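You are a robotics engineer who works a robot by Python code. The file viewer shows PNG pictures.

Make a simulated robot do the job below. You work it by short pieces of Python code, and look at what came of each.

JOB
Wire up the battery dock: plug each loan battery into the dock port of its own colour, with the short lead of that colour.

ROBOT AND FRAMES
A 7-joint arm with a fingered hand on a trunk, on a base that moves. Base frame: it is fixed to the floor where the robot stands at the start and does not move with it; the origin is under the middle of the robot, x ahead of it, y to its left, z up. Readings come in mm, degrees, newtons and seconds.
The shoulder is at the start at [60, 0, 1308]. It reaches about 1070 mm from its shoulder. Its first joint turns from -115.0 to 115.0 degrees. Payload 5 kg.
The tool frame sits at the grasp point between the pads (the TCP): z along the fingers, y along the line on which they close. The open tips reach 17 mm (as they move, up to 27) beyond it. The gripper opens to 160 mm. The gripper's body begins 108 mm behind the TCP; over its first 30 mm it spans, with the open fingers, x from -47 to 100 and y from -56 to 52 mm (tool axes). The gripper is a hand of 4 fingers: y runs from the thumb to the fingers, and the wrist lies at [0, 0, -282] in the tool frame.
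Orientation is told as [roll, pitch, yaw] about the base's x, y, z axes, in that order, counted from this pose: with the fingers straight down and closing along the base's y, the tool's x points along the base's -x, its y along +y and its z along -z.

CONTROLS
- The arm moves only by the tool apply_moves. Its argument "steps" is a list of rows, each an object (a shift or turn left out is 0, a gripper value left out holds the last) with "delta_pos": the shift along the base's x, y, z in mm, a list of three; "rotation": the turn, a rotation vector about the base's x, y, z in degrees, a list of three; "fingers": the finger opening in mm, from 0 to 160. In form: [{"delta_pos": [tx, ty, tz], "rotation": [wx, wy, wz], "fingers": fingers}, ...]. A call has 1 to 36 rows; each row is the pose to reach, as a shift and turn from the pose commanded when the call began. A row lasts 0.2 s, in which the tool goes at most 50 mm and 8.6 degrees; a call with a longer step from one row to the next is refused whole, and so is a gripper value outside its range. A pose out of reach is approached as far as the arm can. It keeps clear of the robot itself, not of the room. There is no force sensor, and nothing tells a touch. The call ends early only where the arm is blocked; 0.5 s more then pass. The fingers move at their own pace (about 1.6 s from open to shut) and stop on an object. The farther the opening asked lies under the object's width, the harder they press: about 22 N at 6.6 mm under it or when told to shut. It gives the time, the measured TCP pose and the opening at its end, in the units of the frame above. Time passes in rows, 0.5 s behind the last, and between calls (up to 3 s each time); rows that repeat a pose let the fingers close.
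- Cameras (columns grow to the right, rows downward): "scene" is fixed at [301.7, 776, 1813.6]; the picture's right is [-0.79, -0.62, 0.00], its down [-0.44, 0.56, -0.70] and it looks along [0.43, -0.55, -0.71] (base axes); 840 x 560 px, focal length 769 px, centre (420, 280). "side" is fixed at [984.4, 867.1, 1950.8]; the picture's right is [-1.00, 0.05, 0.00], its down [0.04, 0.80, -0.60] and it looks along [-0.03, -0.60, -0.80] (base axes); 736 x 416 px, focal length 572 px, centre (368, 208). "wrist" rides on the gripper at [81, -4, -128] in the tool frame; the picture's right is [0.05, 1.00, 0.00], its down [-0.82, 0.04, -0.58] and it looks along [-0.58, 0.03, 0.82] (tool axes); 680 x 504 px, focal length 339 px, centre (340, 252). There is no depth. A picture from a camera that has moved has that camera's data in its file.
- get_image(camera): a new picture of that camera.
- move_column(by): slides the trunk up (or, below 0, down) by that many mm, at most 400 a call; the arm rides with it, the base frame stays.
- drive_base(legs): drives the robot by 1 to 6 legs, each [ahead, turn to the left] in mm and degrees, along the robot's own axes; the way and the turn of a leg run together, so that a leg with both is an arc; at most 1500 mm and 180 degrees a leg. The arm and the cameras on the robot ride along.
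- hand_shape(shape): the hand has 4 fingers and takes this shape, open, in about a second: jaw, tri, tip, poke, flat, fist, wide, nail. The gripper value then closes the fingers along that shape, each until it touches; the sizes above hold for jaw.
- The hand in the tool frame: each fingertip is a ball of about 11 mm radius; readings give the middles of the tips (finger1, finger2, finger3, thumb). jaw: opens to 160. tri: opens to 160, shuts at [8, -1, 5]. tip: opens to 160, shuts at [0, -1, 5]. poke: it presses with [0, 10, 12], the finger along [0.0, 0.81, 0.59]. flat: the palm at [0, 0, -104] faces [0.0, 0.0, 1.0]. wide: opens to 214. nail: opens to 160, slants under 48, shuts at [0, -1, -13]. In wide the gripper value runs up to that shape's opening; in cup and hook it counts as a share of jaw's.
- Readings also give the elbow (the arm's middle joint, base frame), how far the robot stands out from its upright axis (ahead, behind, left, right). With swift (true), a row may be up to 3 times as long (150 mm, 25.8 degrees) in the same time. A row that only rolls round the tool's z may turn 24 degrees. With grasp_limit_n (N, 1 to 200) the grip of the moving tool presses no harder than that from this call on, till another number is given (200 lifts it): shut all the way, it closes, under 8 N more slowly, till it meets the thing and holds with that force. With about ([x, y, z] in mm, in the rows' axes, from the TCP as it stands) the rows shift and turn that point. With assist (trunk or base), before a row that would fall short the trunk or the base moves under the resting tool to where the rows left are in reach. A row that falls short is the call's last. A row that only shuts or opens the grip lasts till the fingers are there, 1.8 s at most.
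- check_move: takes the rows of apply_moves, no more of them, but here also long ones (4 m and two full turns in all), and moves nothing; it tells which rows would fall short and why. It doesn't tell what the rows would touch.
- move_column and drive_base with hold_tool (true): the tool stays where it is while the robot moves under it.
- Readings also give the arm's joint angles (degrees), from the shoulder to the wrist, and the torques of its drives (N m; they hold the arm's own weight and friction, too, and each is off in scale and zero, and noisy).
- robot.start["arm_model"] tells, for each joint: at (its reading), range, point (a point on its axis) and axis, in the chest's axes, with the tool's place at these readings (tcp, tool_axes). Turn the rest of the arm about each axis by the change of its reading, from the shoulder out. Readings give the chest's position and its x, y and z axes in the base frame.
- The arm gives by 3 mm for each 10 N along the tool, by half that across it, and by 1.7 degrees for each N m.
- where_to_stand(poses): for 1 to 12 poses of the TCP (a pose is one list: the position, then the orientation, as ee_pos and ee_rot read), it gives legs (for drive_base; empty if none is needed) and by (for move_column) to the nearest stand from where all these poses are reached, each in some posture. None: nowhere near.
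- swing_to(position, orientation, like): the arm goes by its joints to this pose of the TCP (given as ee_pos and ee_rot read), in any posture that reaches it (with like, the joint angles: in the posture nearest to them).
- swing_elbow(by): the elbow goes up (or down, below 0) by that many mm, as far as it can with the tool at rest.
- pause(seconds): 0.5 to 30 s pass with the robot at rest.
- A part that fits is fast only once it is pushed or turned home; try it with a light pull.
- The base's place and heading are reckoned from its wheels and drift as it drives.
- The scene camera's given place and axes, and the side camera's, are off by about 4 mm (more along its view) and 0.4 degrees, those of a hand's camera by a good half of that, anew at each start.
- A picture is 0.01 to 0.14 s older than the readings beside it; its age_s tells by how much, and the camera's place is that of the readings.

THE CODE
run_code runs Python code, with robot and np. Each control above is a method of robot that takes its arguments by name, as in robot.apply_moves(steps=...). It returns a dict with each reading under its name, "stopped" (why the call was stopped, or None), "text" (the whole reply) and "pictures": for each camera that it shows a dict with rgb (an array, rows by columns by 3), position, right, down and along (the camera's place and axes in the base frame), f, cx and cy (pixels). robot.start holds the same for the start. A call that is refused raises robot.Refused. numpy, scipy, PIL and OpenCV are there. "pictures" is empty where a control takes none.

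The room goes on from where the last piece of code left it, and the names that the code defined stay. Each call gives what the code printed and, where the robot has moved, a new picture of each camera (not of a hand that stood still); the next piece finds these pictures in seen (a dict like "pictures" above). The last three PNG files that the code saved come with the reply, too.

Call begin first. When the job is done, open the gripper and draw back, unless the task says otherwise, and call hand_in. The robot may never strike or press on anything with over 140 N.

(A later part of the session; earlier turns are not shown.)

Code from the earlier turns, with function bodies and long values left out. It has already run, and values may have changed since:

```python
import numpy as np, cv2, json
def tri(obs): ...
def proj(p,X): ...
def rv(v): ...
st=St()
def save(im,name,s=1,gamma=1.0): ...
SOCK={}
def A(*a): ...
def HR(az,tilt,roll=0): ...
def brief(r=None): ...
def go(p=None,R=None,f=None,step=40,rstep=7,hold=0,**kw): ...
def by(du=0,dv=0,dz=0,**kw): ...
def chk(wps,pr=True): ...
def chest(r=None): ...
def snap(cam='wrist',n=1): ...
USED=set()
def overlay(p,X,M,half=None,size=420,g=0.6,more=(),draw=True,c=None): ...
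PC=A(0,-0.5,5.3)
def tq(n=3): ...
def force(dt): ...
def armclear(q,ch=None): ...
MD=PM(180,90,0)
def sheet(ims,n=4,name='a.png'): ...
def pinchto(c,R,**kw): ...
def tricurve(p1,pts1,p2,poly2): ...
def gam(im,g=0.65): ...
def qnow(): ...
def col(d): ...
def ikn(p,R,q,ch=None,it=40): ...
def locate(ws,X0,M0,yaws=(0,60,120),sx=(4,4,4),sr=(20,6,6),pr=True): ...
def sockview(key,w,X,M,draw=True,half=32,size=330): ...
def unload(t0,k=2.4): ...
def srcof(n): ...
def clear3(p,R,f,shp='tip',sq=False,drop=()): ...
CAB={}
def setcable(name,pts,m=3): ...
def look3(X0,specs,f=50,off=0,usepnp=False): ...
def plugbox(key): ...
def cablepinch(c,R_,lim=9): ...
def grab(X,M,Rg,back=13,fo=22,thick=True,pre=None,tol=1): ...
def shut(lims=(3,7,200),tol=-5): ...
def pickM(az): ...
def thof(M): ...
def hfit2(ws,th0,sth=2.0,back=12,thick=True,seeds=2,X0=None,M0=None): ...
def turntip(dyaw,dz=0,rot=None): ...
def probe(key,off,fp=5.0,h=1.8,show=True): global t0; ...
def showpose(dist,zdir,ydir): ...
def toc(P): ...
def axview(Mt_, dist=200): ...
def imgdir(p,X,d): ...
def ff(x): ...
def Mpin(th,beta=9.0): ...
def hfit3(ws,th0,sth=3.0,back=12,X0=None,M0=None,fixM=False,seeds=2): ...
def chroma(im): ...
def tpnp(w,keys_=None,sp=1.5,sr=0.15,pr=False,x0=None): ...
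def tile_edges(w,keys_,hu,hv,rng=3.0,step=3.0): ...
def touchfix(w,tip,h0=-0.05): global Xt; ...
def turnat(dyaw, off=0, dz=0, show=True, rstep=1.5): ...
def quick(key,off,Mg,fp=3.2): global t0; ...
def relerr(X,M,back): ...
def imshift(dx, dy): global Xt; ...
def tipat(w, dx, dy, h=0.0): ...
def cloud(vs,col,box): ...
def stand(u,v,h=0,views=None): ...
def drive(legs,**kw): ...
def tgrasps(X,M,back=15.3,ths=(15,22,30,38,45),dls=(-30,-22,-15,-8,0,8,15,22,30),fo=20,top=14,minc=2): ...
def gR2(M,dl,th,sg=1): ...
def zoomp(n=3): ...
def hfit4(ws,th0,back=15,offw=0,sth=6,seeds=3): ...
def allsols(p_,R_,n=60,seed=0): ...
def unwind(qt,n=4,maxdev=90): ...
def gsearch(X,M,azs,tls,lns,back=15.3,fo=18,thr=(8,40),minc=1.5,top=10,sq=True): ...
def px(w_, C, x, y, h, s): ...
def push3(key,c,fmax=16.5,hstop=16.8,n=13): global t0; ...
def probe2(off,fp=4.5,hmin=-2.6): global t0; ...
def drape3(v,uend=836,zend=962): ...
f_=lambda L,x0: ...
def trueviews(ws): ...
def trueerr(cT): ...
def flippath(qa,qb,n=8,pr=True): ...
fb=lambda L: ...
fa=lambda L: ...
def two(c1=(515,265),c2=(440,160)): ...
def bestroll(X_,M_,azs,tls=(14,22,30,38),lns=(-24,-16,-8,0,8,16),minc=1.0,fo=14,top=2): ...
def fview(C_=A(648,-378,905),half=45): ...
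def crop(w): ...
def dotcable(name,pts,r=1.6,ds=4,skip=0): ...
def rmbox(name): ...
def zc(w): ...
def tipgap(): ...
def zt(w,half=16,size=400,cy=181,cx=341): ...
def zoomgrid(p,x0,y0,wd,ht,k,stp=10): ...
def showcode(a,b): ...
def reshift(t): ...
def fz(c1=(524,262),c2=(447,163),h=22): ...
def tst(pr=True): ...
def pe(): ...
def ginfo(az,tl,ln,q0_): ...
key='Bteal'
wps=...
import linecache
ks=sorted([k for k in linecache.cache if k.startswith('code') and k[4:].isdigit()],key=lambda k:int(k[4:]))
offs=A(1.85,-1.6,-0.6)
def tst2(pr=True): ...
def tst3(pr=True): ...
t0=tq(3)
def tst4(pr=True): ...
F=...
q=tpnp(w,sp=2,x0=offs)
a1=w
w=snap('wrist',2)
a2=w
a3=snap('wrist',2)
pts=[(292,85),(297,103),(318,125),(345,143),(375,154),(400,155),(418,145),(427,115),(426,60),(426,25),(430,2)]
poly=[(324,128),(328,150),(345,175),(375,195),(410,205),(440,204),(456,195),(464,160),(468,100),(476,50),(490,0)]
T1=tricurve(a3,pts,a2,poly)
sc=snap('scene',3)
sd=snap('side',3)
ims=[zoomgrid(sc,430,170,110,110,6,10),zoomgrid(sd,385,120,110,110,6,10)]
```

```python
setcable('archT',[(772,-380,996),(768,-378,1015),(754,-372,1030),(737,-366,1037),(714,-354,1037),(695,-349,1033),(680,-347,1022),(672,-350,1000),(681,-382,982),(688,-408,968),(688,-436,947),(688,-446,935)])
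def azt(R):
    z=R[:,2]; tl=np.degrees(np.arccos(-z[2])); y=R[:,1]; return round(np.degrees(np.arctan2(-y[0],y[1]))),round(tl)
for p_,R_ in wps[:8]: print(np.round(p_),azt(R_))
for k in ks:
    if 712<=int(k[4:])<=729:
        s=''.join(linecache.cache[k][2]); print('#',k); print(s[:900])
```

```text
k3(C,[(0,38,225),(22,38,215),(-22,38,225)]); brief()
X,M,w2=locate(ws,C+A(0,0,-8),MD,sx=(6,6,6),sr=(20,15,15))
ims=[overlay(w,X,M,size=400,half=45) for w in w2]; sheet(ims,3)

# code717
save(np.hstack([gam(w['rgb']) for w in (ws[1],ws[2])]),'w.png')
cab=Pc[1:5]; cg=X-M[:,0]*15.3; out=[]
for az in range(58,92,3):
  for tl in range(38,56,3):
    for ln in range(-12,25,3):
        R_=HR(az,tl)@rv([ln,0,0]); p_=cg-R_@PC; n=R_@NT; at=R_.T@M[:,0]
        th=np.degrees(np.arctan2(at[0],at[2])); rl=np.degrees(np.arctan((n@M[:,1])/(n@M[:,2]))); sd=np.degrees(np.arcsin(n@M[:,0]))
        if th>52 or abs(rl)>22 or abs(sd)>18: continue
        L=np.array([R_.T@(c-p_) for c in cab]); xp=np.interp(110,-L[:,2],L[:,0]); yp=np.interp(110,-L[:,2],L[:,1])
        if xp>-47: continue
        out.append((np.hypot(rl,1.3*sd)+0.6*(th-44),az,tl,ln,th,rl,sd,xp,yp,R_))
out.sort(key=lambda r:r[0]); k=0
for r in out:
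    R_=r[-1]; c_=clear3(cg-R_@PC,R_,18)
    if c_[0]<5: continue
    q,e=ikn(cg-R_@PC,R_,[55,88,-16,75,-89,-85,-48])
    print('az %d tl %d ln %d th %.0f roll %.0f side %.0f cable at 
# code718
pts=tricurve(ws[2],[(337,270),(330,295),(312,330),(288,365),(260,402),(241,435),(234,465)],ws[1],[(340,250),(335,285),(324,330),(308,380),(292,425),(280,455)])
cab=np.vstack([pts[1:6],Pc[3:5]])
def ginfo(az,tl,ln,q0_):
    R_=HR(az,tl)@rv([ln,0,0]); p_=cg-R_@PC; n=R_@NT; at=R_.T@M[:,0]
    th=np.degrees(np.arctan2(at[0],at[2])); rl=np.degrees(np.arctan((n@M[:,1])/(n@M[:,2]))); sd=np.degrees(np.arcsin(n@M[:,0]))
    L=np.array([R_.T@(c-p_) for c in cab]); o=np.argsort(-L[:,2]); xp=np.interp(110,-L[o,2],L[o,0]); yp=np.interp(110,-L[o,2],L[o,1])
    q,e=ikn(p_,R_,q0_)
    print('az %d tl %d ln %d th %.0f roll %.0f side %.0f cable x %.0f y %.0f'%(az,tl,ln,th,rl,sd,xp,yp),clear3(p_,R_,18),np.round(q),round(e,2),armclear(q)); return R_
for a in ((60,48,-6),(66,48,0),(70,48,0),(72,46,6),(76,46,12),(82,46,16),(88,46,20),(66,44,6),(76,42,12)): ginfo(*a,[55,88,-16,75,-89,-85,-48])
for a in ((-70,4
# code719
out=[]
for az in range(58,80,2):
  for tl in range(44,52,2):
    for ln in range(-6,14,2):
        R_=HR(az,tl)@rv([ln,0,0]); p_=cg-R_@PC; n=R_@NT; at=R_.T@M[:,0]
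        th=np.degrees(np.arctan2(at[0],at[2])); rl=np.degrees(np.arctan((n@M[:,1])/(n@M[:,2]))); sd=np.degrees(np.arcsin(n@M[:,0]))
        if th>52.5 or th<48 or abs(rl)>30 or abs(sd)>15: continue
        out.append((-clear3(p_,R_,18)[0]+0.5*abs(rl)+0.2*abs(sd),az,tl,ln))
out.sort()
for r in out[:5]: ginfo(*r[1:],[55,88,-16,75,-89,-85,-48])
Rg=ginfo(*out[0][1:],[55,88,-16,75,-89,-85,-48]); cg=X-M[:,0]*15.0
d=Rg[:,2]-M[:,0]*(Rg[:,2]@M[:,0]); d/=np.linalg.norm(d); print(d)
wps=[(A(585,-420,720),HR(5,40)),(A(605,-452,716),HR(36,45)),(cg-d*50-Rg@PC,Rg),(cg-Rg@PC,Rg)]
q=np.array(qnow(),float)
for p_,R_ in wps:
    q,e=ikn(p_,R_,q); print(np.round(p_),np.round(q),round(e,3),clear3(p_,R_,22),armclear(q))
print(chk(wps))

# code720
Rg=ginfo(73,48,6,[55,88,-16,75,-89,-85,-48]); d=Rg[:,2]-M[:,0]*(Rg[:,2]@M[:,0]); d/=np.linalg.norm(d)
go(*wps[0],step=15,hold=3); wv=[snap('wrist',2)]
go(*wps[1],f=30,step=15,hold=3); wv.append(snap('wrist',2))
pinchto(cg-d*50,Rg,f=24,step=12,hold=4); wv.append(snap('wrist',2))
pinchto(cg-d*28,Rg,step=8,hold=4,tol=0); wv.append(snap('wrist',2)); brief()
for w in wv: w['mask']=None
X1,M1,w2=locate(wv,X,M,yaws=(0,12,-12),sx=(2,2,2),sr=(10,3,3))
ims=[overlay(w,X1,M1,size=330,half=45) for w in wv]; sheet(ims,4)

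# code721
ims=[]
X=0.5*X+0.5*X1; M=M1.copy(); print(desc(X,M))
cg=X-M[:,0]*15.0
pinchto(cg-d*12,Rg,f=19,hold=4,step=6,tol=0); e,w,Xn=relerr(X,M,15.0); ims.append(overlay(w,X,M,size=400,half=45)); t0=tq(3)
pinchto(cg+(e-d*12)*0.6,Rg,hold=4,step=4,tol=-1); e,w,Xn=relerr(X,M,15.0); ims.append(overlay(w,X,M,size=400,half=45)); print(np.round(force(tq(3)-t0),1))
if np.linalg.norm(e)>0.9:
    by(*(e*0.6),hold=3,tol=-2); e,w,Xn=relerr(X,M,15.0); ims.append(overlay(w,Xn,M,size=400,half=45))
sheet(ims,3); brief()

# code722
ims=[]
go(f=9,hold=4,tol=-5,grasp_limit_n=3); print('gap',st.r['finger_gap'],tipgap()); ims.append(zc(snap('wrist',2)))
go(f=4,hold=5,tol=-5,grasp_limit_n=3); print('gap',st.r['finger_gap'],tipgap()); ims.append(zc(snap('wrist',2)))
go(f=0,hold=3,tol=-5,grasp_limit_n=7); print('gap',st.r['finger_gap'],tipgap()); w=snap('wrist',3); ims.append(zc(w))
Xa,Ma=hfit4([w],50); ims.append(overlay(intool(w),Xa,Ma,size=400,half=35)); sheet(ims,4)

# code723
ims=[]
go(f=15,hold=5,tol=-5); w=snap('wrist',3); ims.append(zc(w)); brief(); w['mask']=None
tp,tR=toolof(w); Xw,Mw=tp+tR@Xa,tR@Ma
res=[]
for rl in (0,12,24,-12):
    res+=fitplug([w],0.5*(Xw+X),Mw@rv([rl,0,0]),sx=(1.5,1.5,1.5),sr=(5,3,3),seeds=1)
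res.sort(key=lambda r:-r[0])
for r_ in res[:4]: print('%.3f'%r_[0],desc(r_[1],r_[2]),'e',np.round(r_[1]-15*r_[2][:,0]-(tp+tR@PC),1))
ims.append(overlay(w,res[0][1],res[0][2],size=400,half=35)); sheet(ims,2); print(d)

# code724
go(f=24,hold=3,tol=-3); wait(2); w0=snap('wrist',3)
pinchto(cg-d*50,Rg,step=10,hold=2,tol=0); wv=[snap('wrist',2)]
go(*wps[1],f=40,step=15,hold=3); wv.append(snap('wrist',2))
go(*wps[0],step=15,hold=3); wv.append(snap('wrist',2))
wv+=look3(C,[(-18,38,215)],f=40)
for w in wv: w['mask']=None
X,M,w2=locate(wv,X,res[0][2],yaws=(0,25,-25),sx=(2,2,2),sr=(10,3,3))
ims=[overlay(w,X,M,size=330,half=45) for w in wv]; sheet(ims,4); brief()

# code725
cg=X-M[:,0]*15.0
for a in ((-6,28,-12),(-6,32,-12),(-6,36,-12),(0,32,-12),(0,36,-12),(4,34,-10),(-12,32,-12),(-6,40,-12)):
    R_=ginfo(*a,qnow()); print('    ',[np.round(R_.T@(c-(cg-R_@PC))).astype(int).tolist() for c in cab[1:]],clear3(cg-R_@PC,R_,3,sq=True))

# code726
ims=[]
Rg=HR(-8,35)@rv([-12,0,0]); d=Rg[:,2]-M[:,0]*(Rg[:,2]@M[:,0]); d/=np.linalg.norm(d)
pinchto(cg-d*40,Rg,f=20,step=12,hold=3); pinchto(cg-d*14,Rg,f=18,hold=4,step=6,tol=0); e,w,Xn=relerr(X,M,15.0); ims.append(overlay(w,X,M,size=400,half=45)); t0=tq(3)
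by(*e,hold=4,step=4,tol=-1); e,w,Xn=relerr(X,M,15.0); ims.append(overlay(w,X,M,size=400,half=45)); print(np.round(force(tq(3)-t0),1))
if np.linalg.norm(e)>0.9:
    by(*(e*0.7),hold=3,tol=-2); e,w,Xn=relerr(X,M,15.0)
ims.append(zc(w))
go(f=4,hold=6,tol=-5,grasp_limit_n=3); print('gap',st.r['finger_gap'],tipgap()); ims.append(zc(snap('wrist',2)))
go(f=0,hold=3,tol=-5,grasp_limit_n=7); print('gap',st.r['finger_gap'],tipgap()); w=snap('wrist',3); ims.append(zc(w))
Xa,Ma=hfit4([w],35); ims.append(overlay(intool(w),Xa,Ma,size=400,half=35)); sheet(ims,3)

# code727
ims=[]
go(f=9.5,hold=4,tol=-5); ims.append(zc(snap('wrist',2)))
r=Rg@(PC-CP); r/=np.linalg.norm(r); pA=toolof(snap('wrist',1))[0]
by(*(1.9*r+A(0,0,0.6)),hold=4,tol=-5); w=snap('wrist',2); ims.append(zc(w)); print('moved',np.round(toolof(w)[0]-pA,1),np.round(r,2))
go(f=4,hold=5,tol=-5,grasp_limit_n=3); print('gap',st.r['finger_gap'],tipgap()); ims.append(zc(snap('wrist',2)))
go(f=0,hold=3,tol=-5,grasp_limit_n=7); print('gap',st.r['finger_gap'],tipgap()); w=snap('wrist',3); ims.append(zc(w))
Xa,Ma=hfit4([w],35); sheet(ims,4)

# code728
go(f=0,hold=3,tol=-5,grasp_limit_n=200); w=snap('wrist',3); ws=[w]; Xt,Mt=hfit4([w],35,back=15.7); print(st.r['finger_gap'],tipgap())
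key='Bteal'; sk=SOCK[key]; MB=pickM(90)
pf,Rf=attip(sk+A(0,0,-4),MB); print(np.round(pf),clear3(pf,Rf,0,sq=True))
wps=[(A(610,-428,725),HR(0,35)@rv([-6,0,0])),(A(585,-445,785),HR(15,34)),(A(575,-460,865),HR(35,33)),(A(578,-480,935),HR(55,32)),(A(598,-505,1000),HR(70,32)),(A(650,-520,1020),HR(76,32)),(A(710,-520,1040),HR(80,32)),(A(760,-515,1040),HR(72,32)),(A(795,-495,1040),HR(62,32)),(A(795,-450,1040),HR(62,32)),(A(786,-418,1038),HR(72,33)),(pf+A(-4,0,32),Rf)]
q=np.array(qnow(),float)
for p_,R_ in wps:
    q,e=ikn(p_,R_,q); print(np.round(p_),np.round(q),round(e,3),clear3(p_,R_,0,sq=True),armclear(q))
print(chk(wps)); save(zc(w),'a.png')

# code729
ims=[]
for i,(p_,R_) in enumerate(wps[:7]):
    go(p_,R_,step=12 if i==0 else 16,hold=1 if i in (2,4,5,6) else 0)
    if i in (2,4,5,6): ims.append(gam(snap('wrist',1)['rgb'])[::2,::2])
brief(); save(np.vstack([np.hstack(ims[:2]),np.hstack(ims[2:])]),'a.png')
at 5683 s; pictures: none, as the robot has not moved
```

```python
def vet(wl,f=30,sq=False):
    q=np.array(qnow(),float)
    for p_,R_ in wl:
        q,e=ikn(p_,R_,q); print(np.round(p_),np.round(q),round(e,3),clear3(p_,R_,f,sq=sq),armclear(q))
    print(chk(wl))
wl=[(A(700,-440,1115),HR(76,33)),(A(610,-450,1080),HR(62,32)),(A(570,-430,980),HR(45,32)),(A(560,-380,890),HR(25,33)),(A(560,-300,850),HR(0,33)),(A(560,-285,780),HR(0,36))]
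vet(wl)
```

```text
[ 700. -440. 1115.] [  42.   36.  -16.   91. -117.  -98.  -26.] 0.0 (82.0, 'thnail', 'archT2') (175.1, 18, 'shelf')
[ 610. -450. 1080.] [  46.   31.  -22.  107. -118.  -86.  -35.] 0.0 (100.4, 'thnail', 'archT8') (263.1, 18, 'wall')
[ 570. -430.  980.] [  51.   35.  -23.  121. -110.  -66.  -49.] 0.0 (80.3, 'thnail', 'bar') (188.0, 18, 'bottle')
[ 560. -380.  890.] [ 58.  43. -14. 134. -84. -50. -72.] 0.0 (59.7, 'thnail', 'table') (108.4, 18, 'bottle')
[ 560. -300.  850.] [ 59.  50.  -4. 146. -28. -57. -99.] 0.22 (58.3, 'f3', 'table') (170.4, 18, 'bottle')
[ 560. -285.  780.] [  61.   68.   -2.  145.  -21.  -69. -104.] 0.0 (68.8, 'f3', 'table') (178.6, 16, 'bottle')
would fall short: row 5, 6 (row 5: joint 4 at its end (1 is at the shoulder); short by 28.0 mm and 8.0 degrees; another posture of the arm reaches the last pose; with assist the robot looks for a place from which the rows are in reach)
False
at 5683 s; pictures: scene, wrist, side
```

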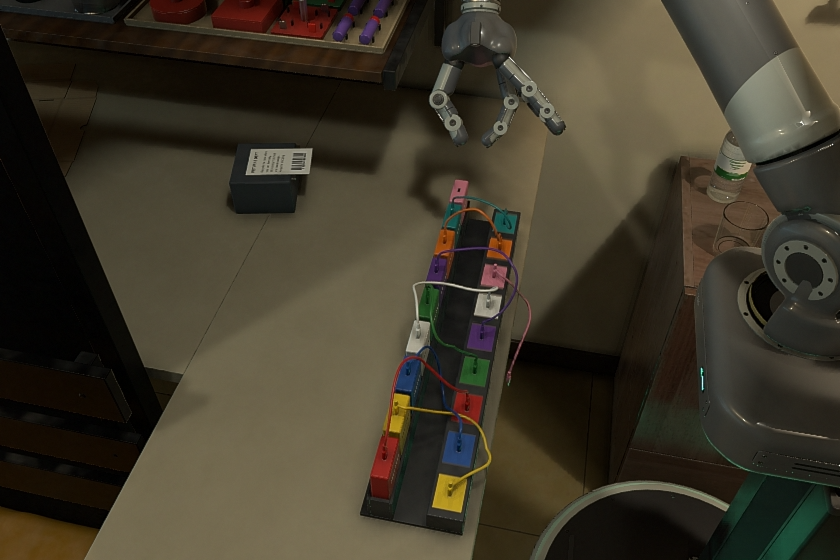

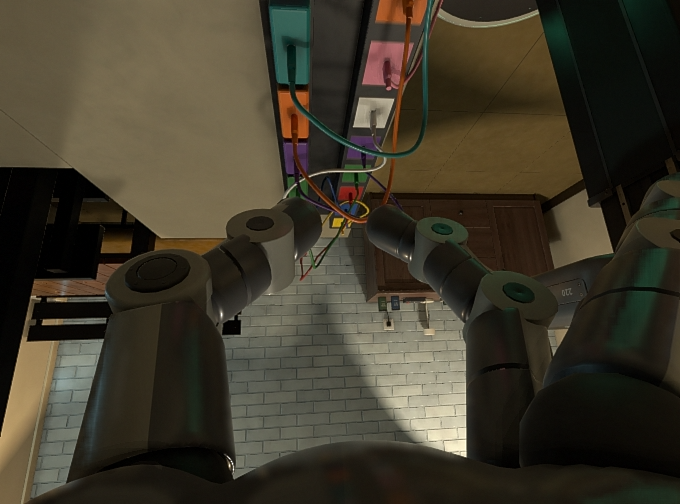

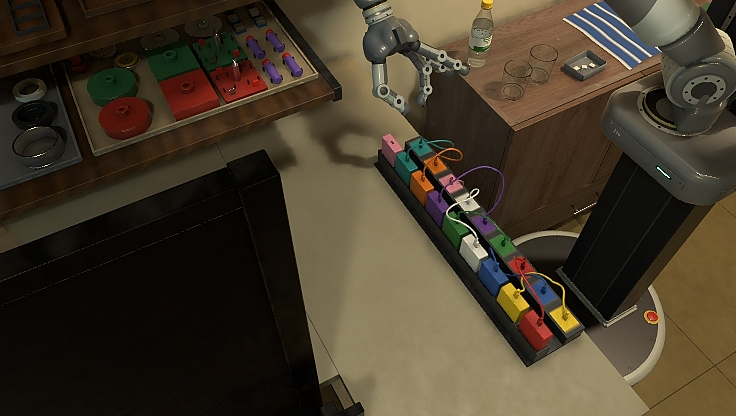

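```python
go(*wl[0],f=30,step=18); go(*wl[1],step=20,hold=1); brief()
col(80); brief(); print(chest())
wl=[(A(570,-430,1000),HR(45,32)),(A(560,-380,890),HR(25,33)),(A(560,-300,850),HR(0,33)),(A(560,-285,780),HR(0,36))]
vet(wl)
```

```text
t 5685.2 at [ 609.7 -450.1 1079.1] err [-0.3 -0.1 -0.9] rerr [-0.2 -0.1 -0. ] gap 27.2 q [  46   31  -23  107 -118  -86  -36] elb [ 461. -284. 1566.] 
t 5687.5 at [ 609.2 -449.8 1080. ] err [-0.8  0.2 -0. ] rerr [-0.3  0.1  0.1] gap 27.2 q [  48   38  -20  108 -117  -77  -44] elb [ 482. -319. 1609.] 
t 5687.5 at [ 609.2 -449.8 1080. ] err [-0.8  0.2 -0. ] rerr [-0.3  0.1  0.1] gap 27.2 q [  48   38  -20  108 -117  -77  -44] elb [ 482. -319. 1609.] 
(array([ 251.11, -109.31, 1329.58]), array([[ 1.,  0.,  0.],
       [-0.,  1., -0.],
       [-0.,  0.,  1.]]))
[ 570. -430. 1000.] [  53.   43.  -19.  119. -106.  -61.  -57.] 0.0 (85.5, 'thnail', 'archT10') (204.7, 18, 'bottle')
[ 560. -380.  890.] [ 64.  55.  -8. 129. -76. -46. -85.] 0.0 (59.7, 'thnail', 'table') (108.4, 18, 'bottle')
[ 560. -300.  850.] [  66.   66.    2.  143.  -22.  -59. -110.] 0.0 (58.3, 'f3', 'table') (194.7, 18, 'bottle')
[ 560. -285.  780.] [  68.   81.    2.  134.  -20.  -67. -112.] 0.0 (68.8, 'f3', 'table') (167.7, 15, 'bottle')
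every row is in reach
True
at 5688 s; pictures: scene, wrist, side
```

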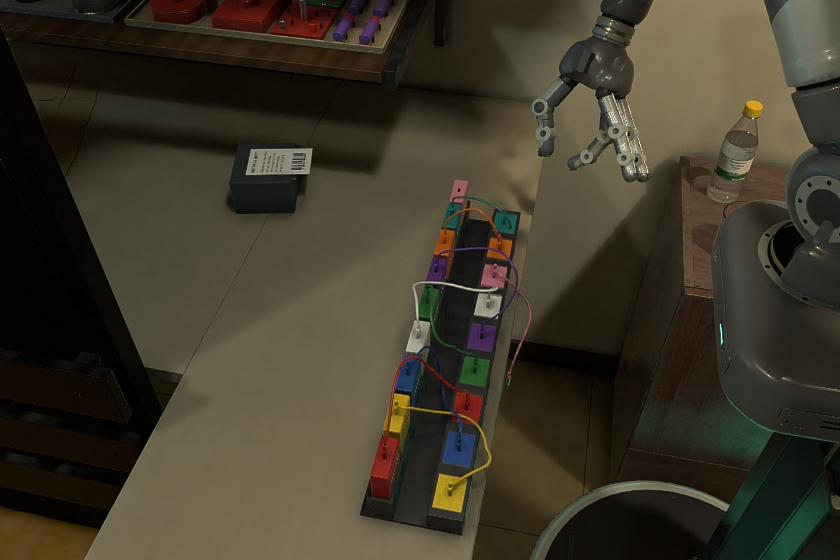

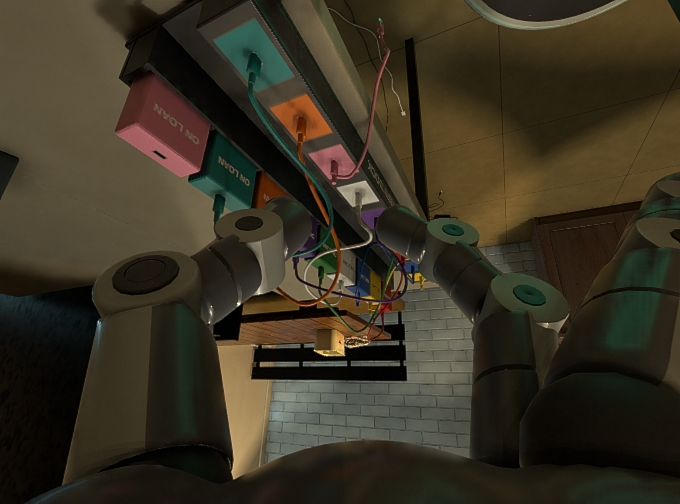

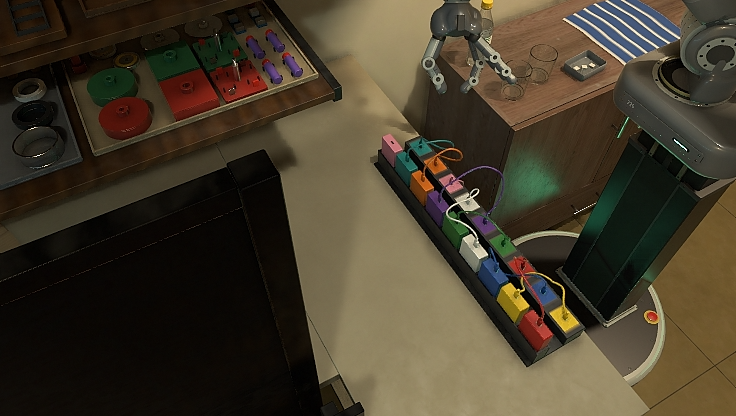

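```python
go(*wl[0],step=20); go(*wl[1],step=20,hold=3); b1=snap('wrist',2)
go(A(565,-310,830),HR(5,35),f=40,step=20,hold=3); b2=snap('wrist',2); brief()
sheet([gam(b1['rgb']),gam(b2['rgb'])],2)
```

```text
t 5692.7 at [ 565.9 -309.8  831.5] err [0.9 0.2 1.5] rerr [ 0.  -0.1  0.2] gap 39.6 q [  64   69   -2  137  -30  -60 -106] elb [ 477. -447. 1428.]
at 5693 s; pictures: scene, wrist, side, a.png
```

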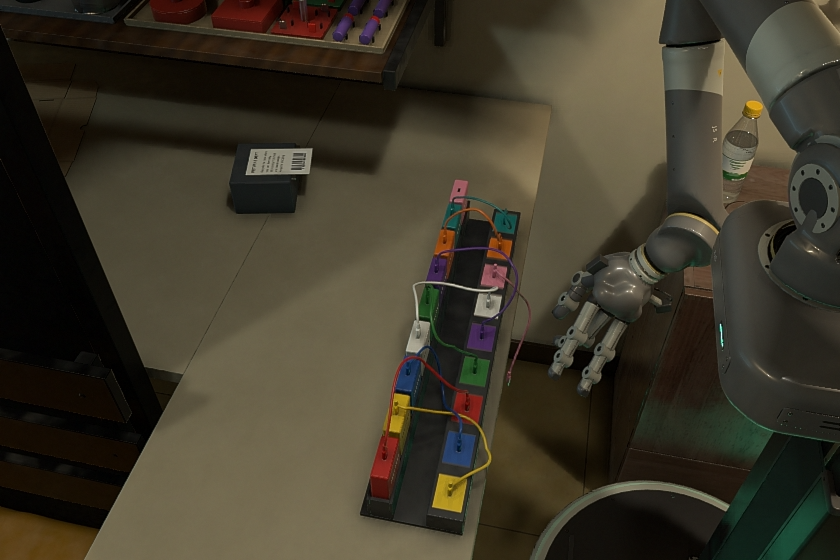

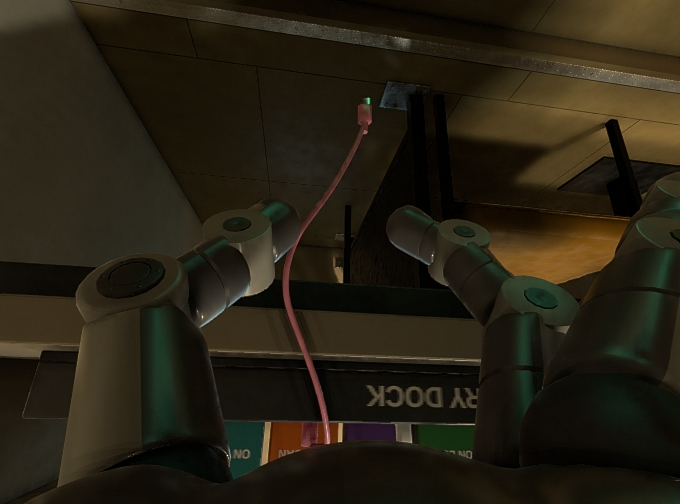

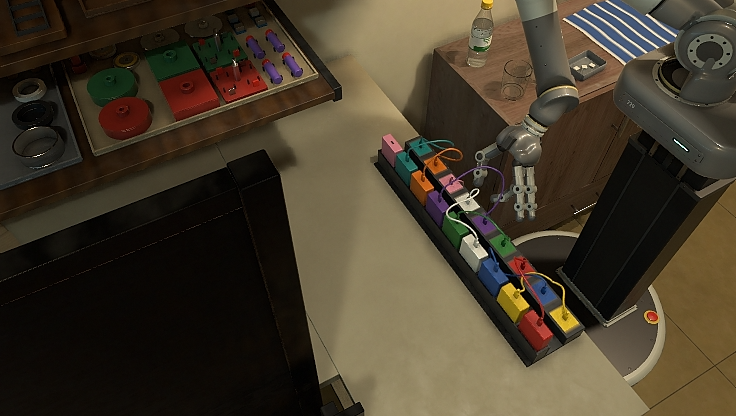

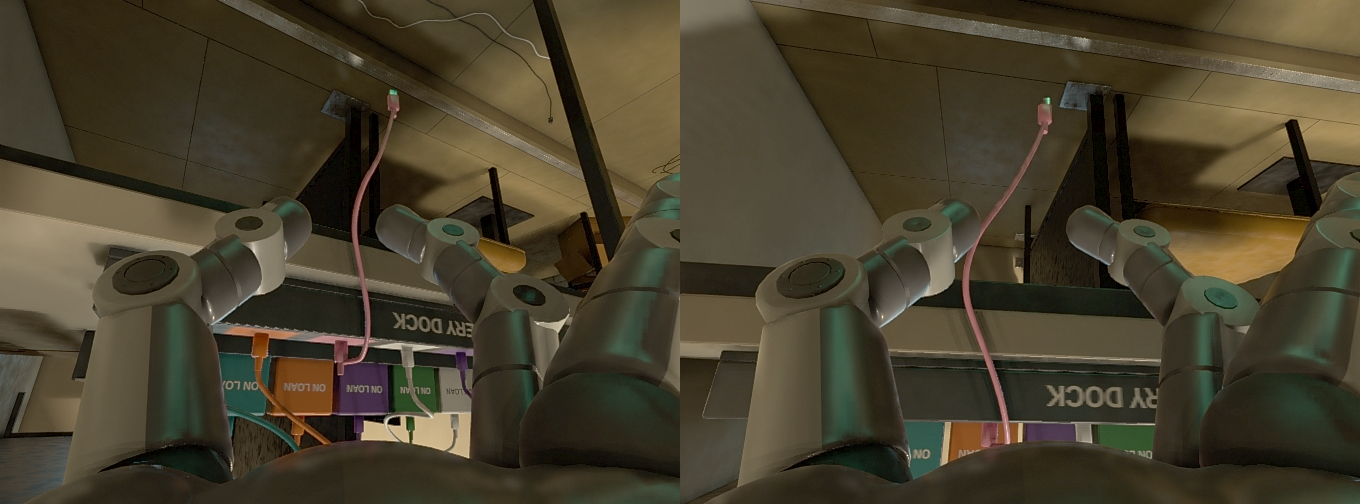

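```python
C,rs=tri([(b1,393,102),(b2,365,115)]); print(np.round(C,1),rs)
ws=look3(C,[(0,38,225),(24,38,215),(45,38,215)],f=40); brief()
X,M,w2=locate(ws,C+A(0,0,-8),MD,sx=(5,5,5),sr=(20,15,15))
ims=[overlay(w,X,M,size=400,half=45) for w in w2]; sheet(ims,3)
save(np.hstack([gam(w['rgb']) for w in (ws[0],ws[-1])]),'w.png')
```

```text
[ 642.6 -285.3  691. ] [1.11, 1.11]
t 5697.0 at [ 601.8 -328.8  716. ] err [-0.2 -1.3  0.1] rerr [0.1 0.1 0.1] gap 39.6 q [ 50  84 -12 104 -73 -58 -87] elb [ 554. -415. 1324.] 
locate s 0.60 X [ 641.1 -286.2  683.8] lean [0.8 1. ] yaw 19.3 ray res [0.74, 0.51, 0.89] alt yaw [' 19.3', ' 19.3']
at 5697 s; pictures: scene, wrist, side, a.png, w.png
```

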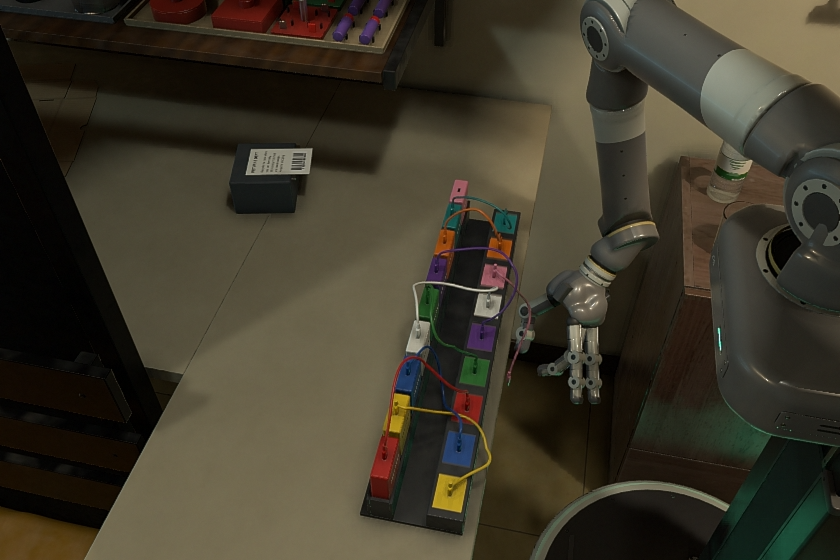

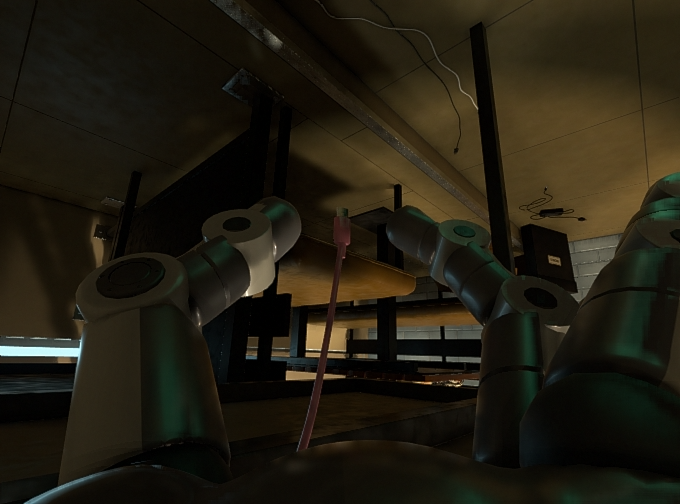

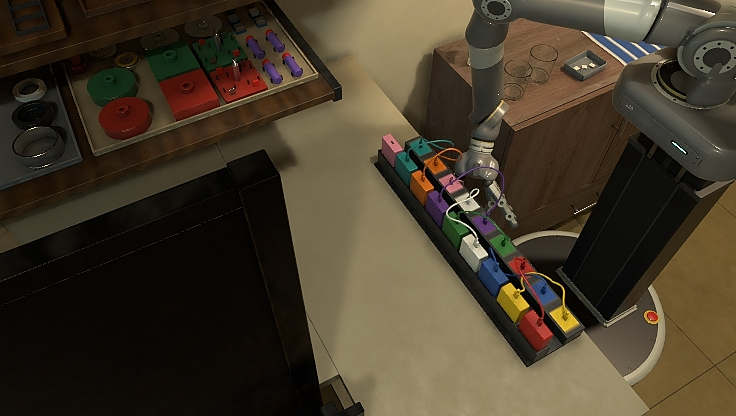

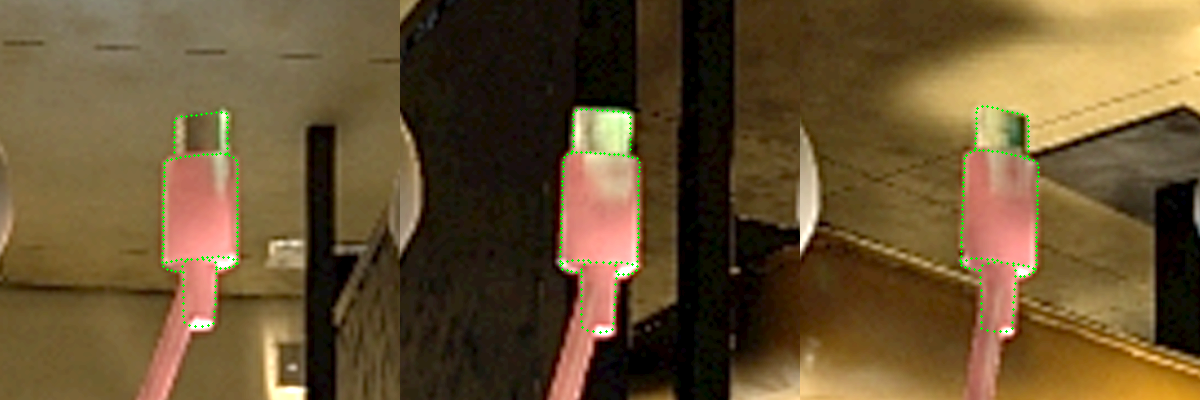

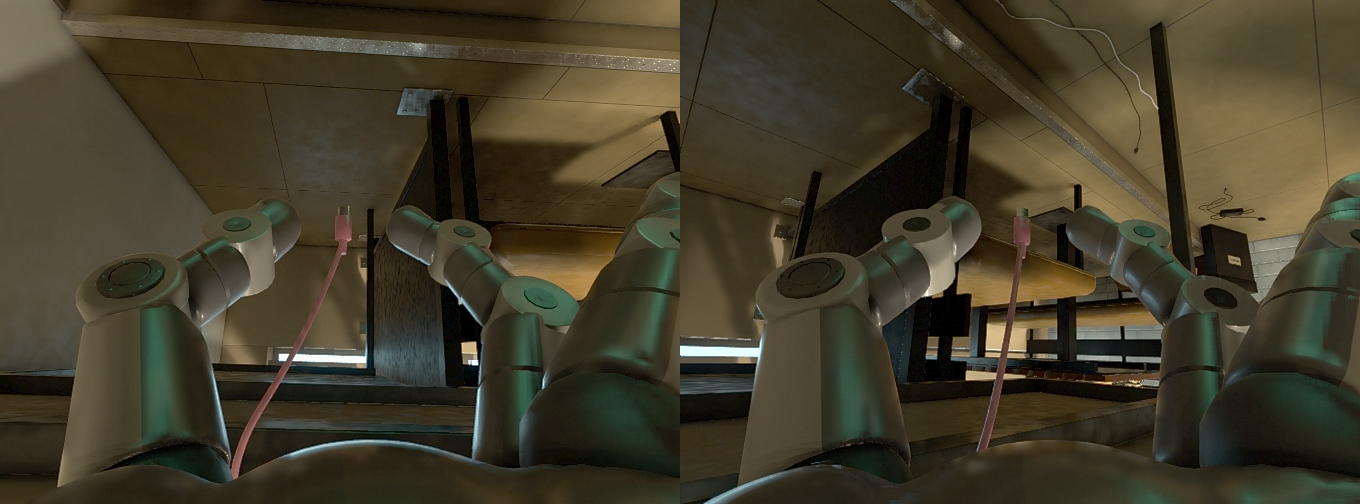

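```python
Pc=tricurve(ws[0],[(337,258),(322,298),(300,342),(275,385),(250,425),(236,462)],ws[2],[(340,255),(335,285),(327,340),(318,390),(303,447)])
Pc2=tricurve(b2,[(345,168),(318,208),(290,255),(286,295),(300,340),(318,395),(326,430)],b1,[(390,120),(380,155),(362,192),(355,225),(360,270),(367,320),(362,355),(350,363)])
cab=np.vstack([Pc[1:],Pc2[4:]]); cg=X-M[:,0]*15.0
print([ (j['range']) for j in robot.start['arm_model']['joints']] if 'joints' in robot.start['arm_model'] else robot.start['arm_model'].keys())
for a in ((-71,35,0),(-60,35,0),(-50,35,0),(-60,35,-8),(-60,35,8),(-50,35,-8),(-50,35,8),(-71,35,-8),(-71,35,8)): ginfo(*a,[68,85,5,125,30,-65,-130])
```

```text
(337, 258) [ 639.8 -289.3  713.2] 0.01
(322, 298) [ 635.8 -297.6  739.6] 0.08
(300, 342) [ 629.1 -308.7  765.8] 0.02
(275, 385) [ 623.2 -319.9  788.1] 0.02
(250, 425) [ 618.  -329.5  804.2] 2.07
(236, 462) [ 612.5 -332.6  810.7] 9.87
(345, 168) [ 638.3 -300.6  746.7] 0.03
(318, 208) [ 625.2 -319.2  787.9] 0.09
(290, 255) [ 621.2 -334.5  822.8] 0.13
(286, 295) [ 628.6 -335.2  845.4] 0.05
(300, 340) [ 639.7 -325.   870.2] 0.06
(318, 395) [ 652.5 -311.7  901.2] 0.1
(326, 430) [ 668.4 -304.3  922.7] 0.02
dict_keys(['at', 'range', 'point', 'axis', 'slides', 'tcp', 'tool_axes'])
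az -71 tl 35 ln 0 th 34 roll -5 side -6 cable x -125 y -17 (-17.8, 'body', 'table') [  65.  108.   37.  116.   57. -105.  -85.] 0.0 (30.9, 17, 'archP10')
az -60 tl 35 ln 0 th 35 roll 6 side -5 cable x -120 y -25 (-8.0, 'body', 'table') [  68.  106.   33.  119.   47. -100.  -94.] 0.0 (54.9, 18, 'table')
az -50 tl 35 ln 0 th 35 roll 16 side -5 cable x -113 y -32 (3.1, 'body', 'table') [  70.  104.   29.  121.   37.  -94. -101.] 0.0 (75.4, 18, 'table')
az -60 tl 35 ln -8 th 35 roll 11 side 1 cable x -118 y -11 (8.0, 'f3', 'apron') [ 75. 106.  29. 122.  32. -93. -97.] 0.0 (83.7, 18, 'table')
az -60 tl 35 ln 8 th 35 roll 2 side -12 cable x -124 y -39 (-15.4, 'body', 'table') [  61.  106.   36.  115.   61. -105.  -90.] 0.0 (21.2, 16, 'archP9')
az -50 tl 35 ln -8 th 35 roll 21 side 1 cable x -109 y -18 (11.9, 'f3', 'apron') [  76.  103.   26.  123.   22.  -84. -104.] 0.0 (101.6, 18, 'table')
az -50 tl 35 ln 8 th 35 roll 12 side -12 cable x -118 y -45 (-9.4, 'body', 'table') [  63.  105.   32.  118.   52. -102.  -98.] 0.0 (45.2, 16, 'archP9')
az -71 tl 35 ln -8 th 35 roll -0 side 1 cable x -124 y -2 (-3.4, 'body', 'table') [  73.  109.   33.  120.   42. -101.  -88.] 0.0 (61.0, 18, 'table')
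az -71 tl 35 ln 8 th 35 roll -9 side -12 cable x -127 y -32 (-28.7, 'neck', 'table') [  57.  106.   38.  112.   71. -106.  -83.] 0.0 (-6.8, 16, 'archP9')
at 5697 s; pictures: none, as the robot has not moved
```

```python
for a in ((-64,35,-12),(-60,35,-12),(-64,38,-10),(-60,38,-10),(-56,36,-10),(-66,38,-14)):
    R_=ginfo(*a,[75,106,29,122,32,-93,-97]); print('      sq',clear3(cg-R_@PC,R_,3,sq=True))
Rg=HR(-62,36)@rv([-11,0,0]); d=Rg[:,2]-M[:,0]*(Rg[:,2]@M[:,0]); d/=np.linalg.norm(d); print(d)
wl=[(A(585,-305,705),HR(10,38)),(A(590,-270,700),HR(-20,38)@rv([-4,0,0])),(A(600,-250,700),HR(-42,37)@rv([-8,0,0])),(cg-d*50-Rg@PC,Rg),(cg-Rg@PC,Rg)]
vet(wl,f=24)
print(robot.start['arm_model']['range'])
```

```text
az -64 tl 35 ln -12 th 35 roll 9 side 4 cable x -120 y 0 (6.8, 'f3', 'apron') [ 76. 107.  28. 122.  28. -92. -94.] 0.0 (90.1, 18, 'table')
      sq (6.8, 'f3', 'apron')
az -60 tl 35 ln -12 th 35 roll 13 side 4 cable x -117 y -3 (8.0, 'f3', 'apron') [ 76. 105.  27. 122.  25. -89. -96.] 0.0 (97.5, 18, 'table')
      sq (8.0, 'f3', 'apron')
az -64 tl 38 ln -10 th 38 roll 8 side 3 cable x -133 y 1 (9.6, 'f3', 'apron') [ 76. 110.  29. 121.  31. -99. -93.] 0.0 (84.6, 18, 'table')
      sq (9.6, 'f3', 'apron')
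az -60 tl 38 ln -10 th 38 roll 12 side 3 cable x -130 y -2 (10.6, 'f3', 'apron') [ 75. 108.  27. 121.  27. -96. -95.] 0.0 (93.3, 18, 'table')
      sq (10.6, 'f3', 'apron')
az -56 tl 36 ln -10 th 36 roll 16 side 3 cable x -118 y -9 (10.3, 'f3', 'apron') [ 74. 104.  26. 122.  24. -89. -97.] 0.0 (99.0, 18, 'table')
      sq (10.3, 'f3', 'apron')
az -66 tl 38 ln -14 th 38 roll 8 side 6 cable x -134 y 11 (8.8, 'f3', 'apron') [ 77. 109.  27. 121.  26. -97. -91.] 0.0 (93.5, 8, 'bottle')
      sq (8.8, 'f3', 'apron')
[ 0.74 -0.67  0.  ]
[ 585. -305.  705.] [  64.   88.   -1.  118.  -34.  -60. -107.] 0.0 (94.3, 'body', 'table') (130.9, 15, 'bottle')
[ 590. -270.  700.] [  73.   97.   11.  125.   -5.  -75. -111.] 0.0 (70.3, 'f3', 'apron') (139.4, 12, 'bottle')
[ 600. -250.  700.] [  81.  107.   19.  126.   11.  -87. -109.] 0.0 (42.1, 'f3', 'apron') (90.2, 8, 'bottle')
[ 602. -250.  703.] [  89.  116.   26.  125.   21.  -99. -104.] 0.0 (25.2, 'f3', 'apron') (46.5, 8, 'bottle')
[ 639. -283.  703.] [  87.  112.   31.  122.   24.  -93. -107.] 0.0 (8.2, 'f3', 'apron') (59.4, 8, 'bottle')
every row is in reach
True
[[-112.0, 112.0], [-18.0, 155.0], [-147.0, 147.0], [2.0, 147.0], [-164.0, 164.0], [-164.0, 164.0], [-172.0, 172.0]]
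at 5697 s; pictures: scene, wrist, side
```

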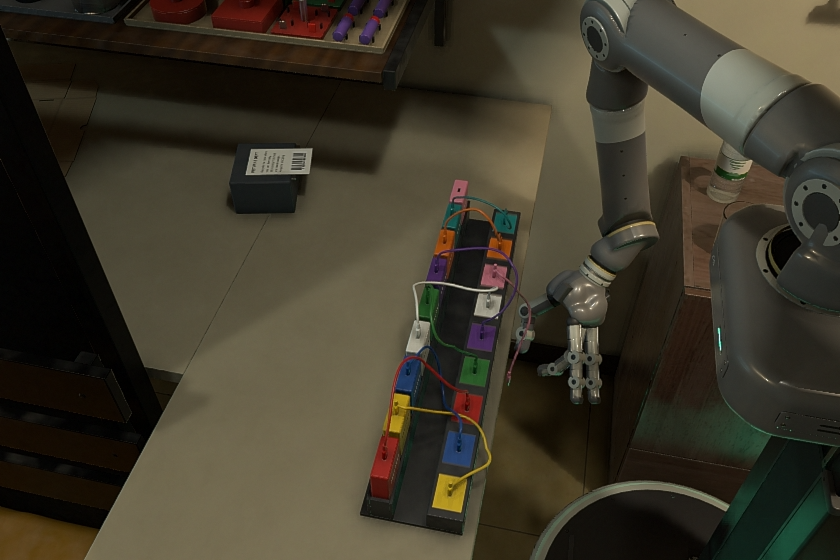

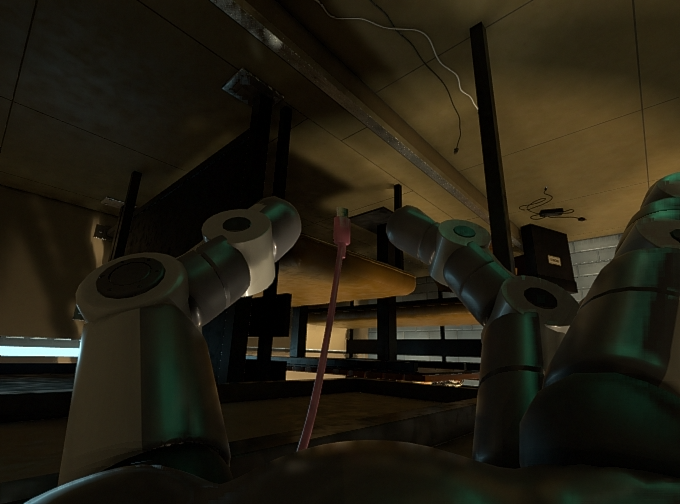

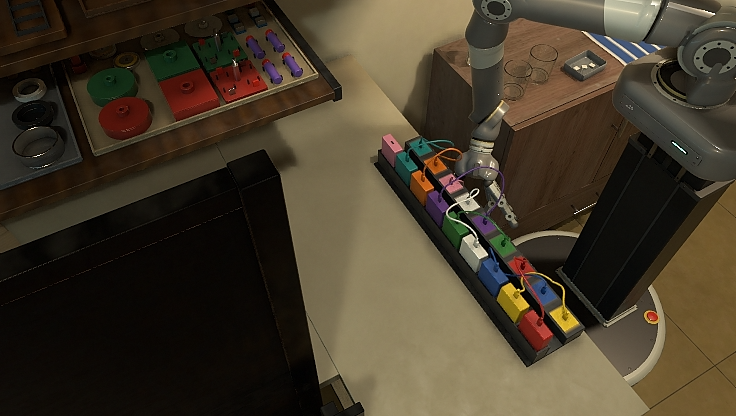

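```python
wv=[]
for i,(p_,R_) in enumerate(wl[:3]):
    go(p_,R_,f=30,step=15,rstep=5,hold=3); brief(); ac=armclear(qnow()); print(ac); wv.append(snap('wrist',2))
    if ac[0]<50: break
sheet([gam(w['rgb'])[::1,::1] for w in wv[-2:]],2)
```

```text
t 5699.3 at [ 584.5 -304.4  704.6] err [-0.5  0.6 -0.4] rerr [0.1 0.1 0.1] gap 30.6 q [  63   88   -2  119  -34  -61 -105] elb [ 485. -455. 1298.] 
(132.8, 15, 'bottle')
t 5701.2 at [ 590.1 -270.1  699.8] err [ 0.1 -0.1 -0.2] rerr [ 0.   0.  -0.2] gap 30.6 q [  72   97   10  124   -4  -76 -109] elb [ 434. -469. 1236.] 
(144.2, 12, 'bottle')
t 5702.7 at [ 599.9 -250.3  700.3] err [-0.1 -0.3  0.3] rerr [ 0.   0.1 -0.1] gap 30.6 q [  79  106   19  126   12  -88 -107] elb [ 391. -459. 1180.] 
(96.6, 8, 'bottle')
at 5703 s; pictures: scene, wrist, side, a.png
```

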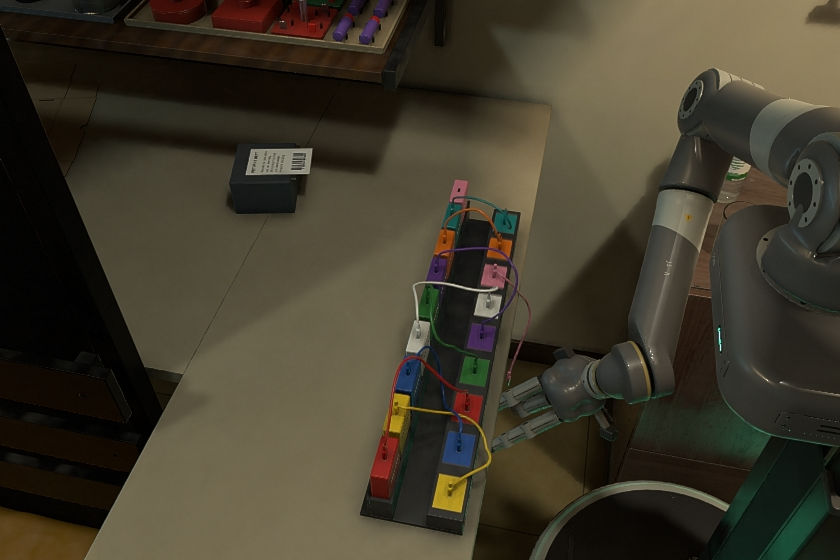

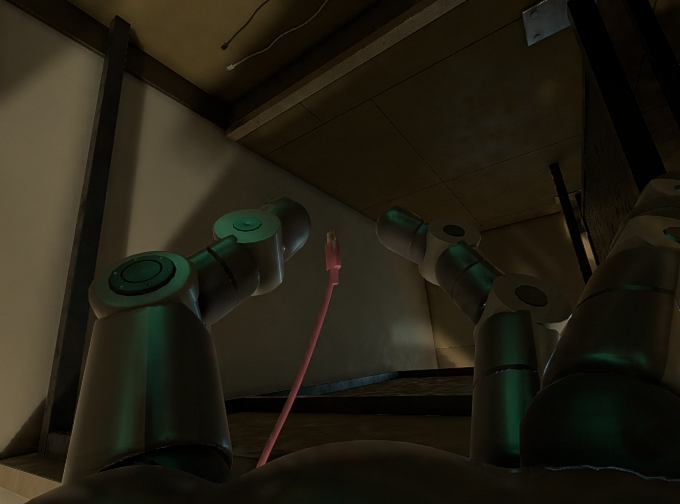

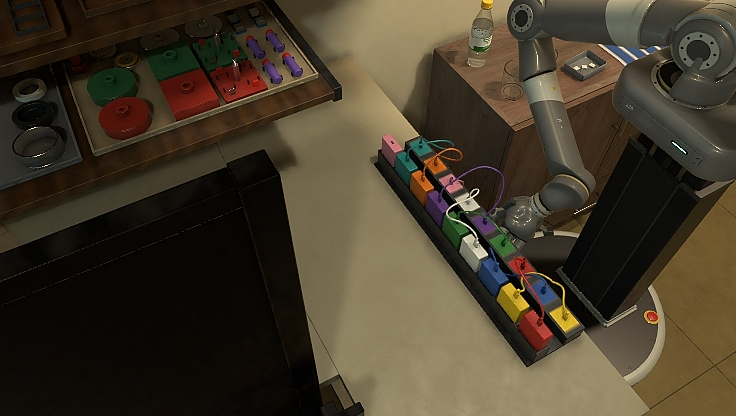

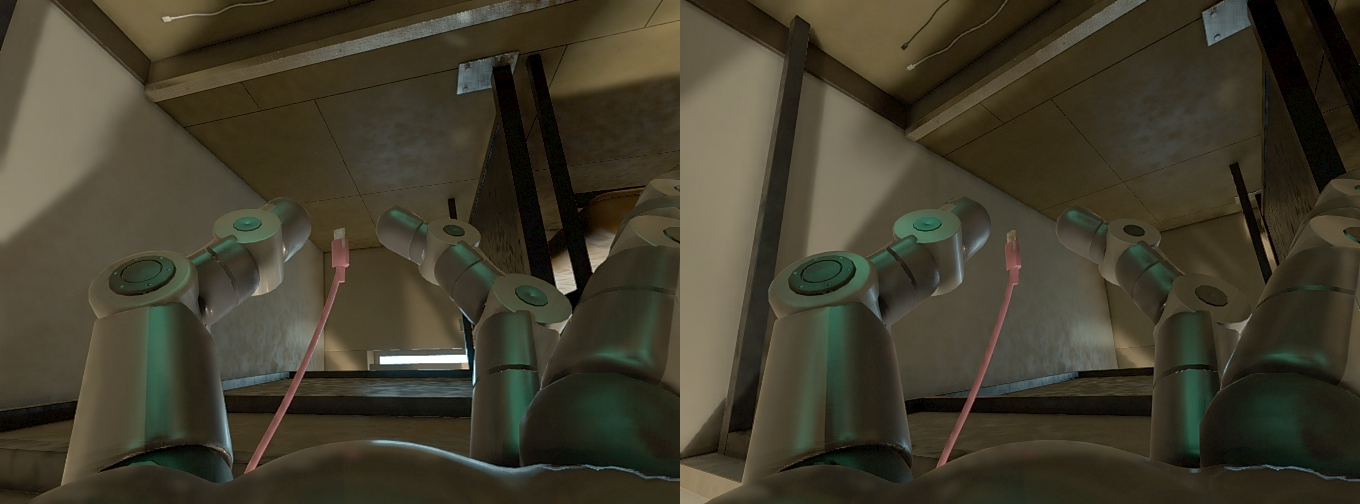

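```python
Rg=HR(-60,37)@rv([-10,0,0]); d=Rg[:,2]-M[:,0]*(Rg[:,2]@M[:,0]); d/=np.linalg.norm(d)
pinchto(cg-d*35,Rg,f=24,step=10,rstep=4,hold=4); brief(); print(armclear(qnow())); wv.append(snap('wrist',3))
for w in wv: w['mask']=None
X1,M1,w2=locate(wv,X,M,yaws=(0,12,-12),sx=(2,2,2),sr=(10,3,3))
ims=[overlay(w,X1,M1,size=330,half=45) for w in wv]; sheet(ims,4)
```

```text
t 5705.1 at [ 612.6 -260.   703.4] err [-0.8 -0.   0.3] rerr [-0.2  0.3 -0.1] gap 23.9 q [  78  110   26  124   26 -100  -95] elb [ 398. -449. 1153.] 
(84.2, 8, 'bottle')
locate s 0.61 X [ 641.4 -286.3  683.8] lean [-0.9  0.5] yaw 18.3 ray res [0.29, 0.45, 0.3, 0.12] alt yaw [' 18.3', ' 18.3']
at 5705 s; pictures: scene, wrist, side, a.png
```

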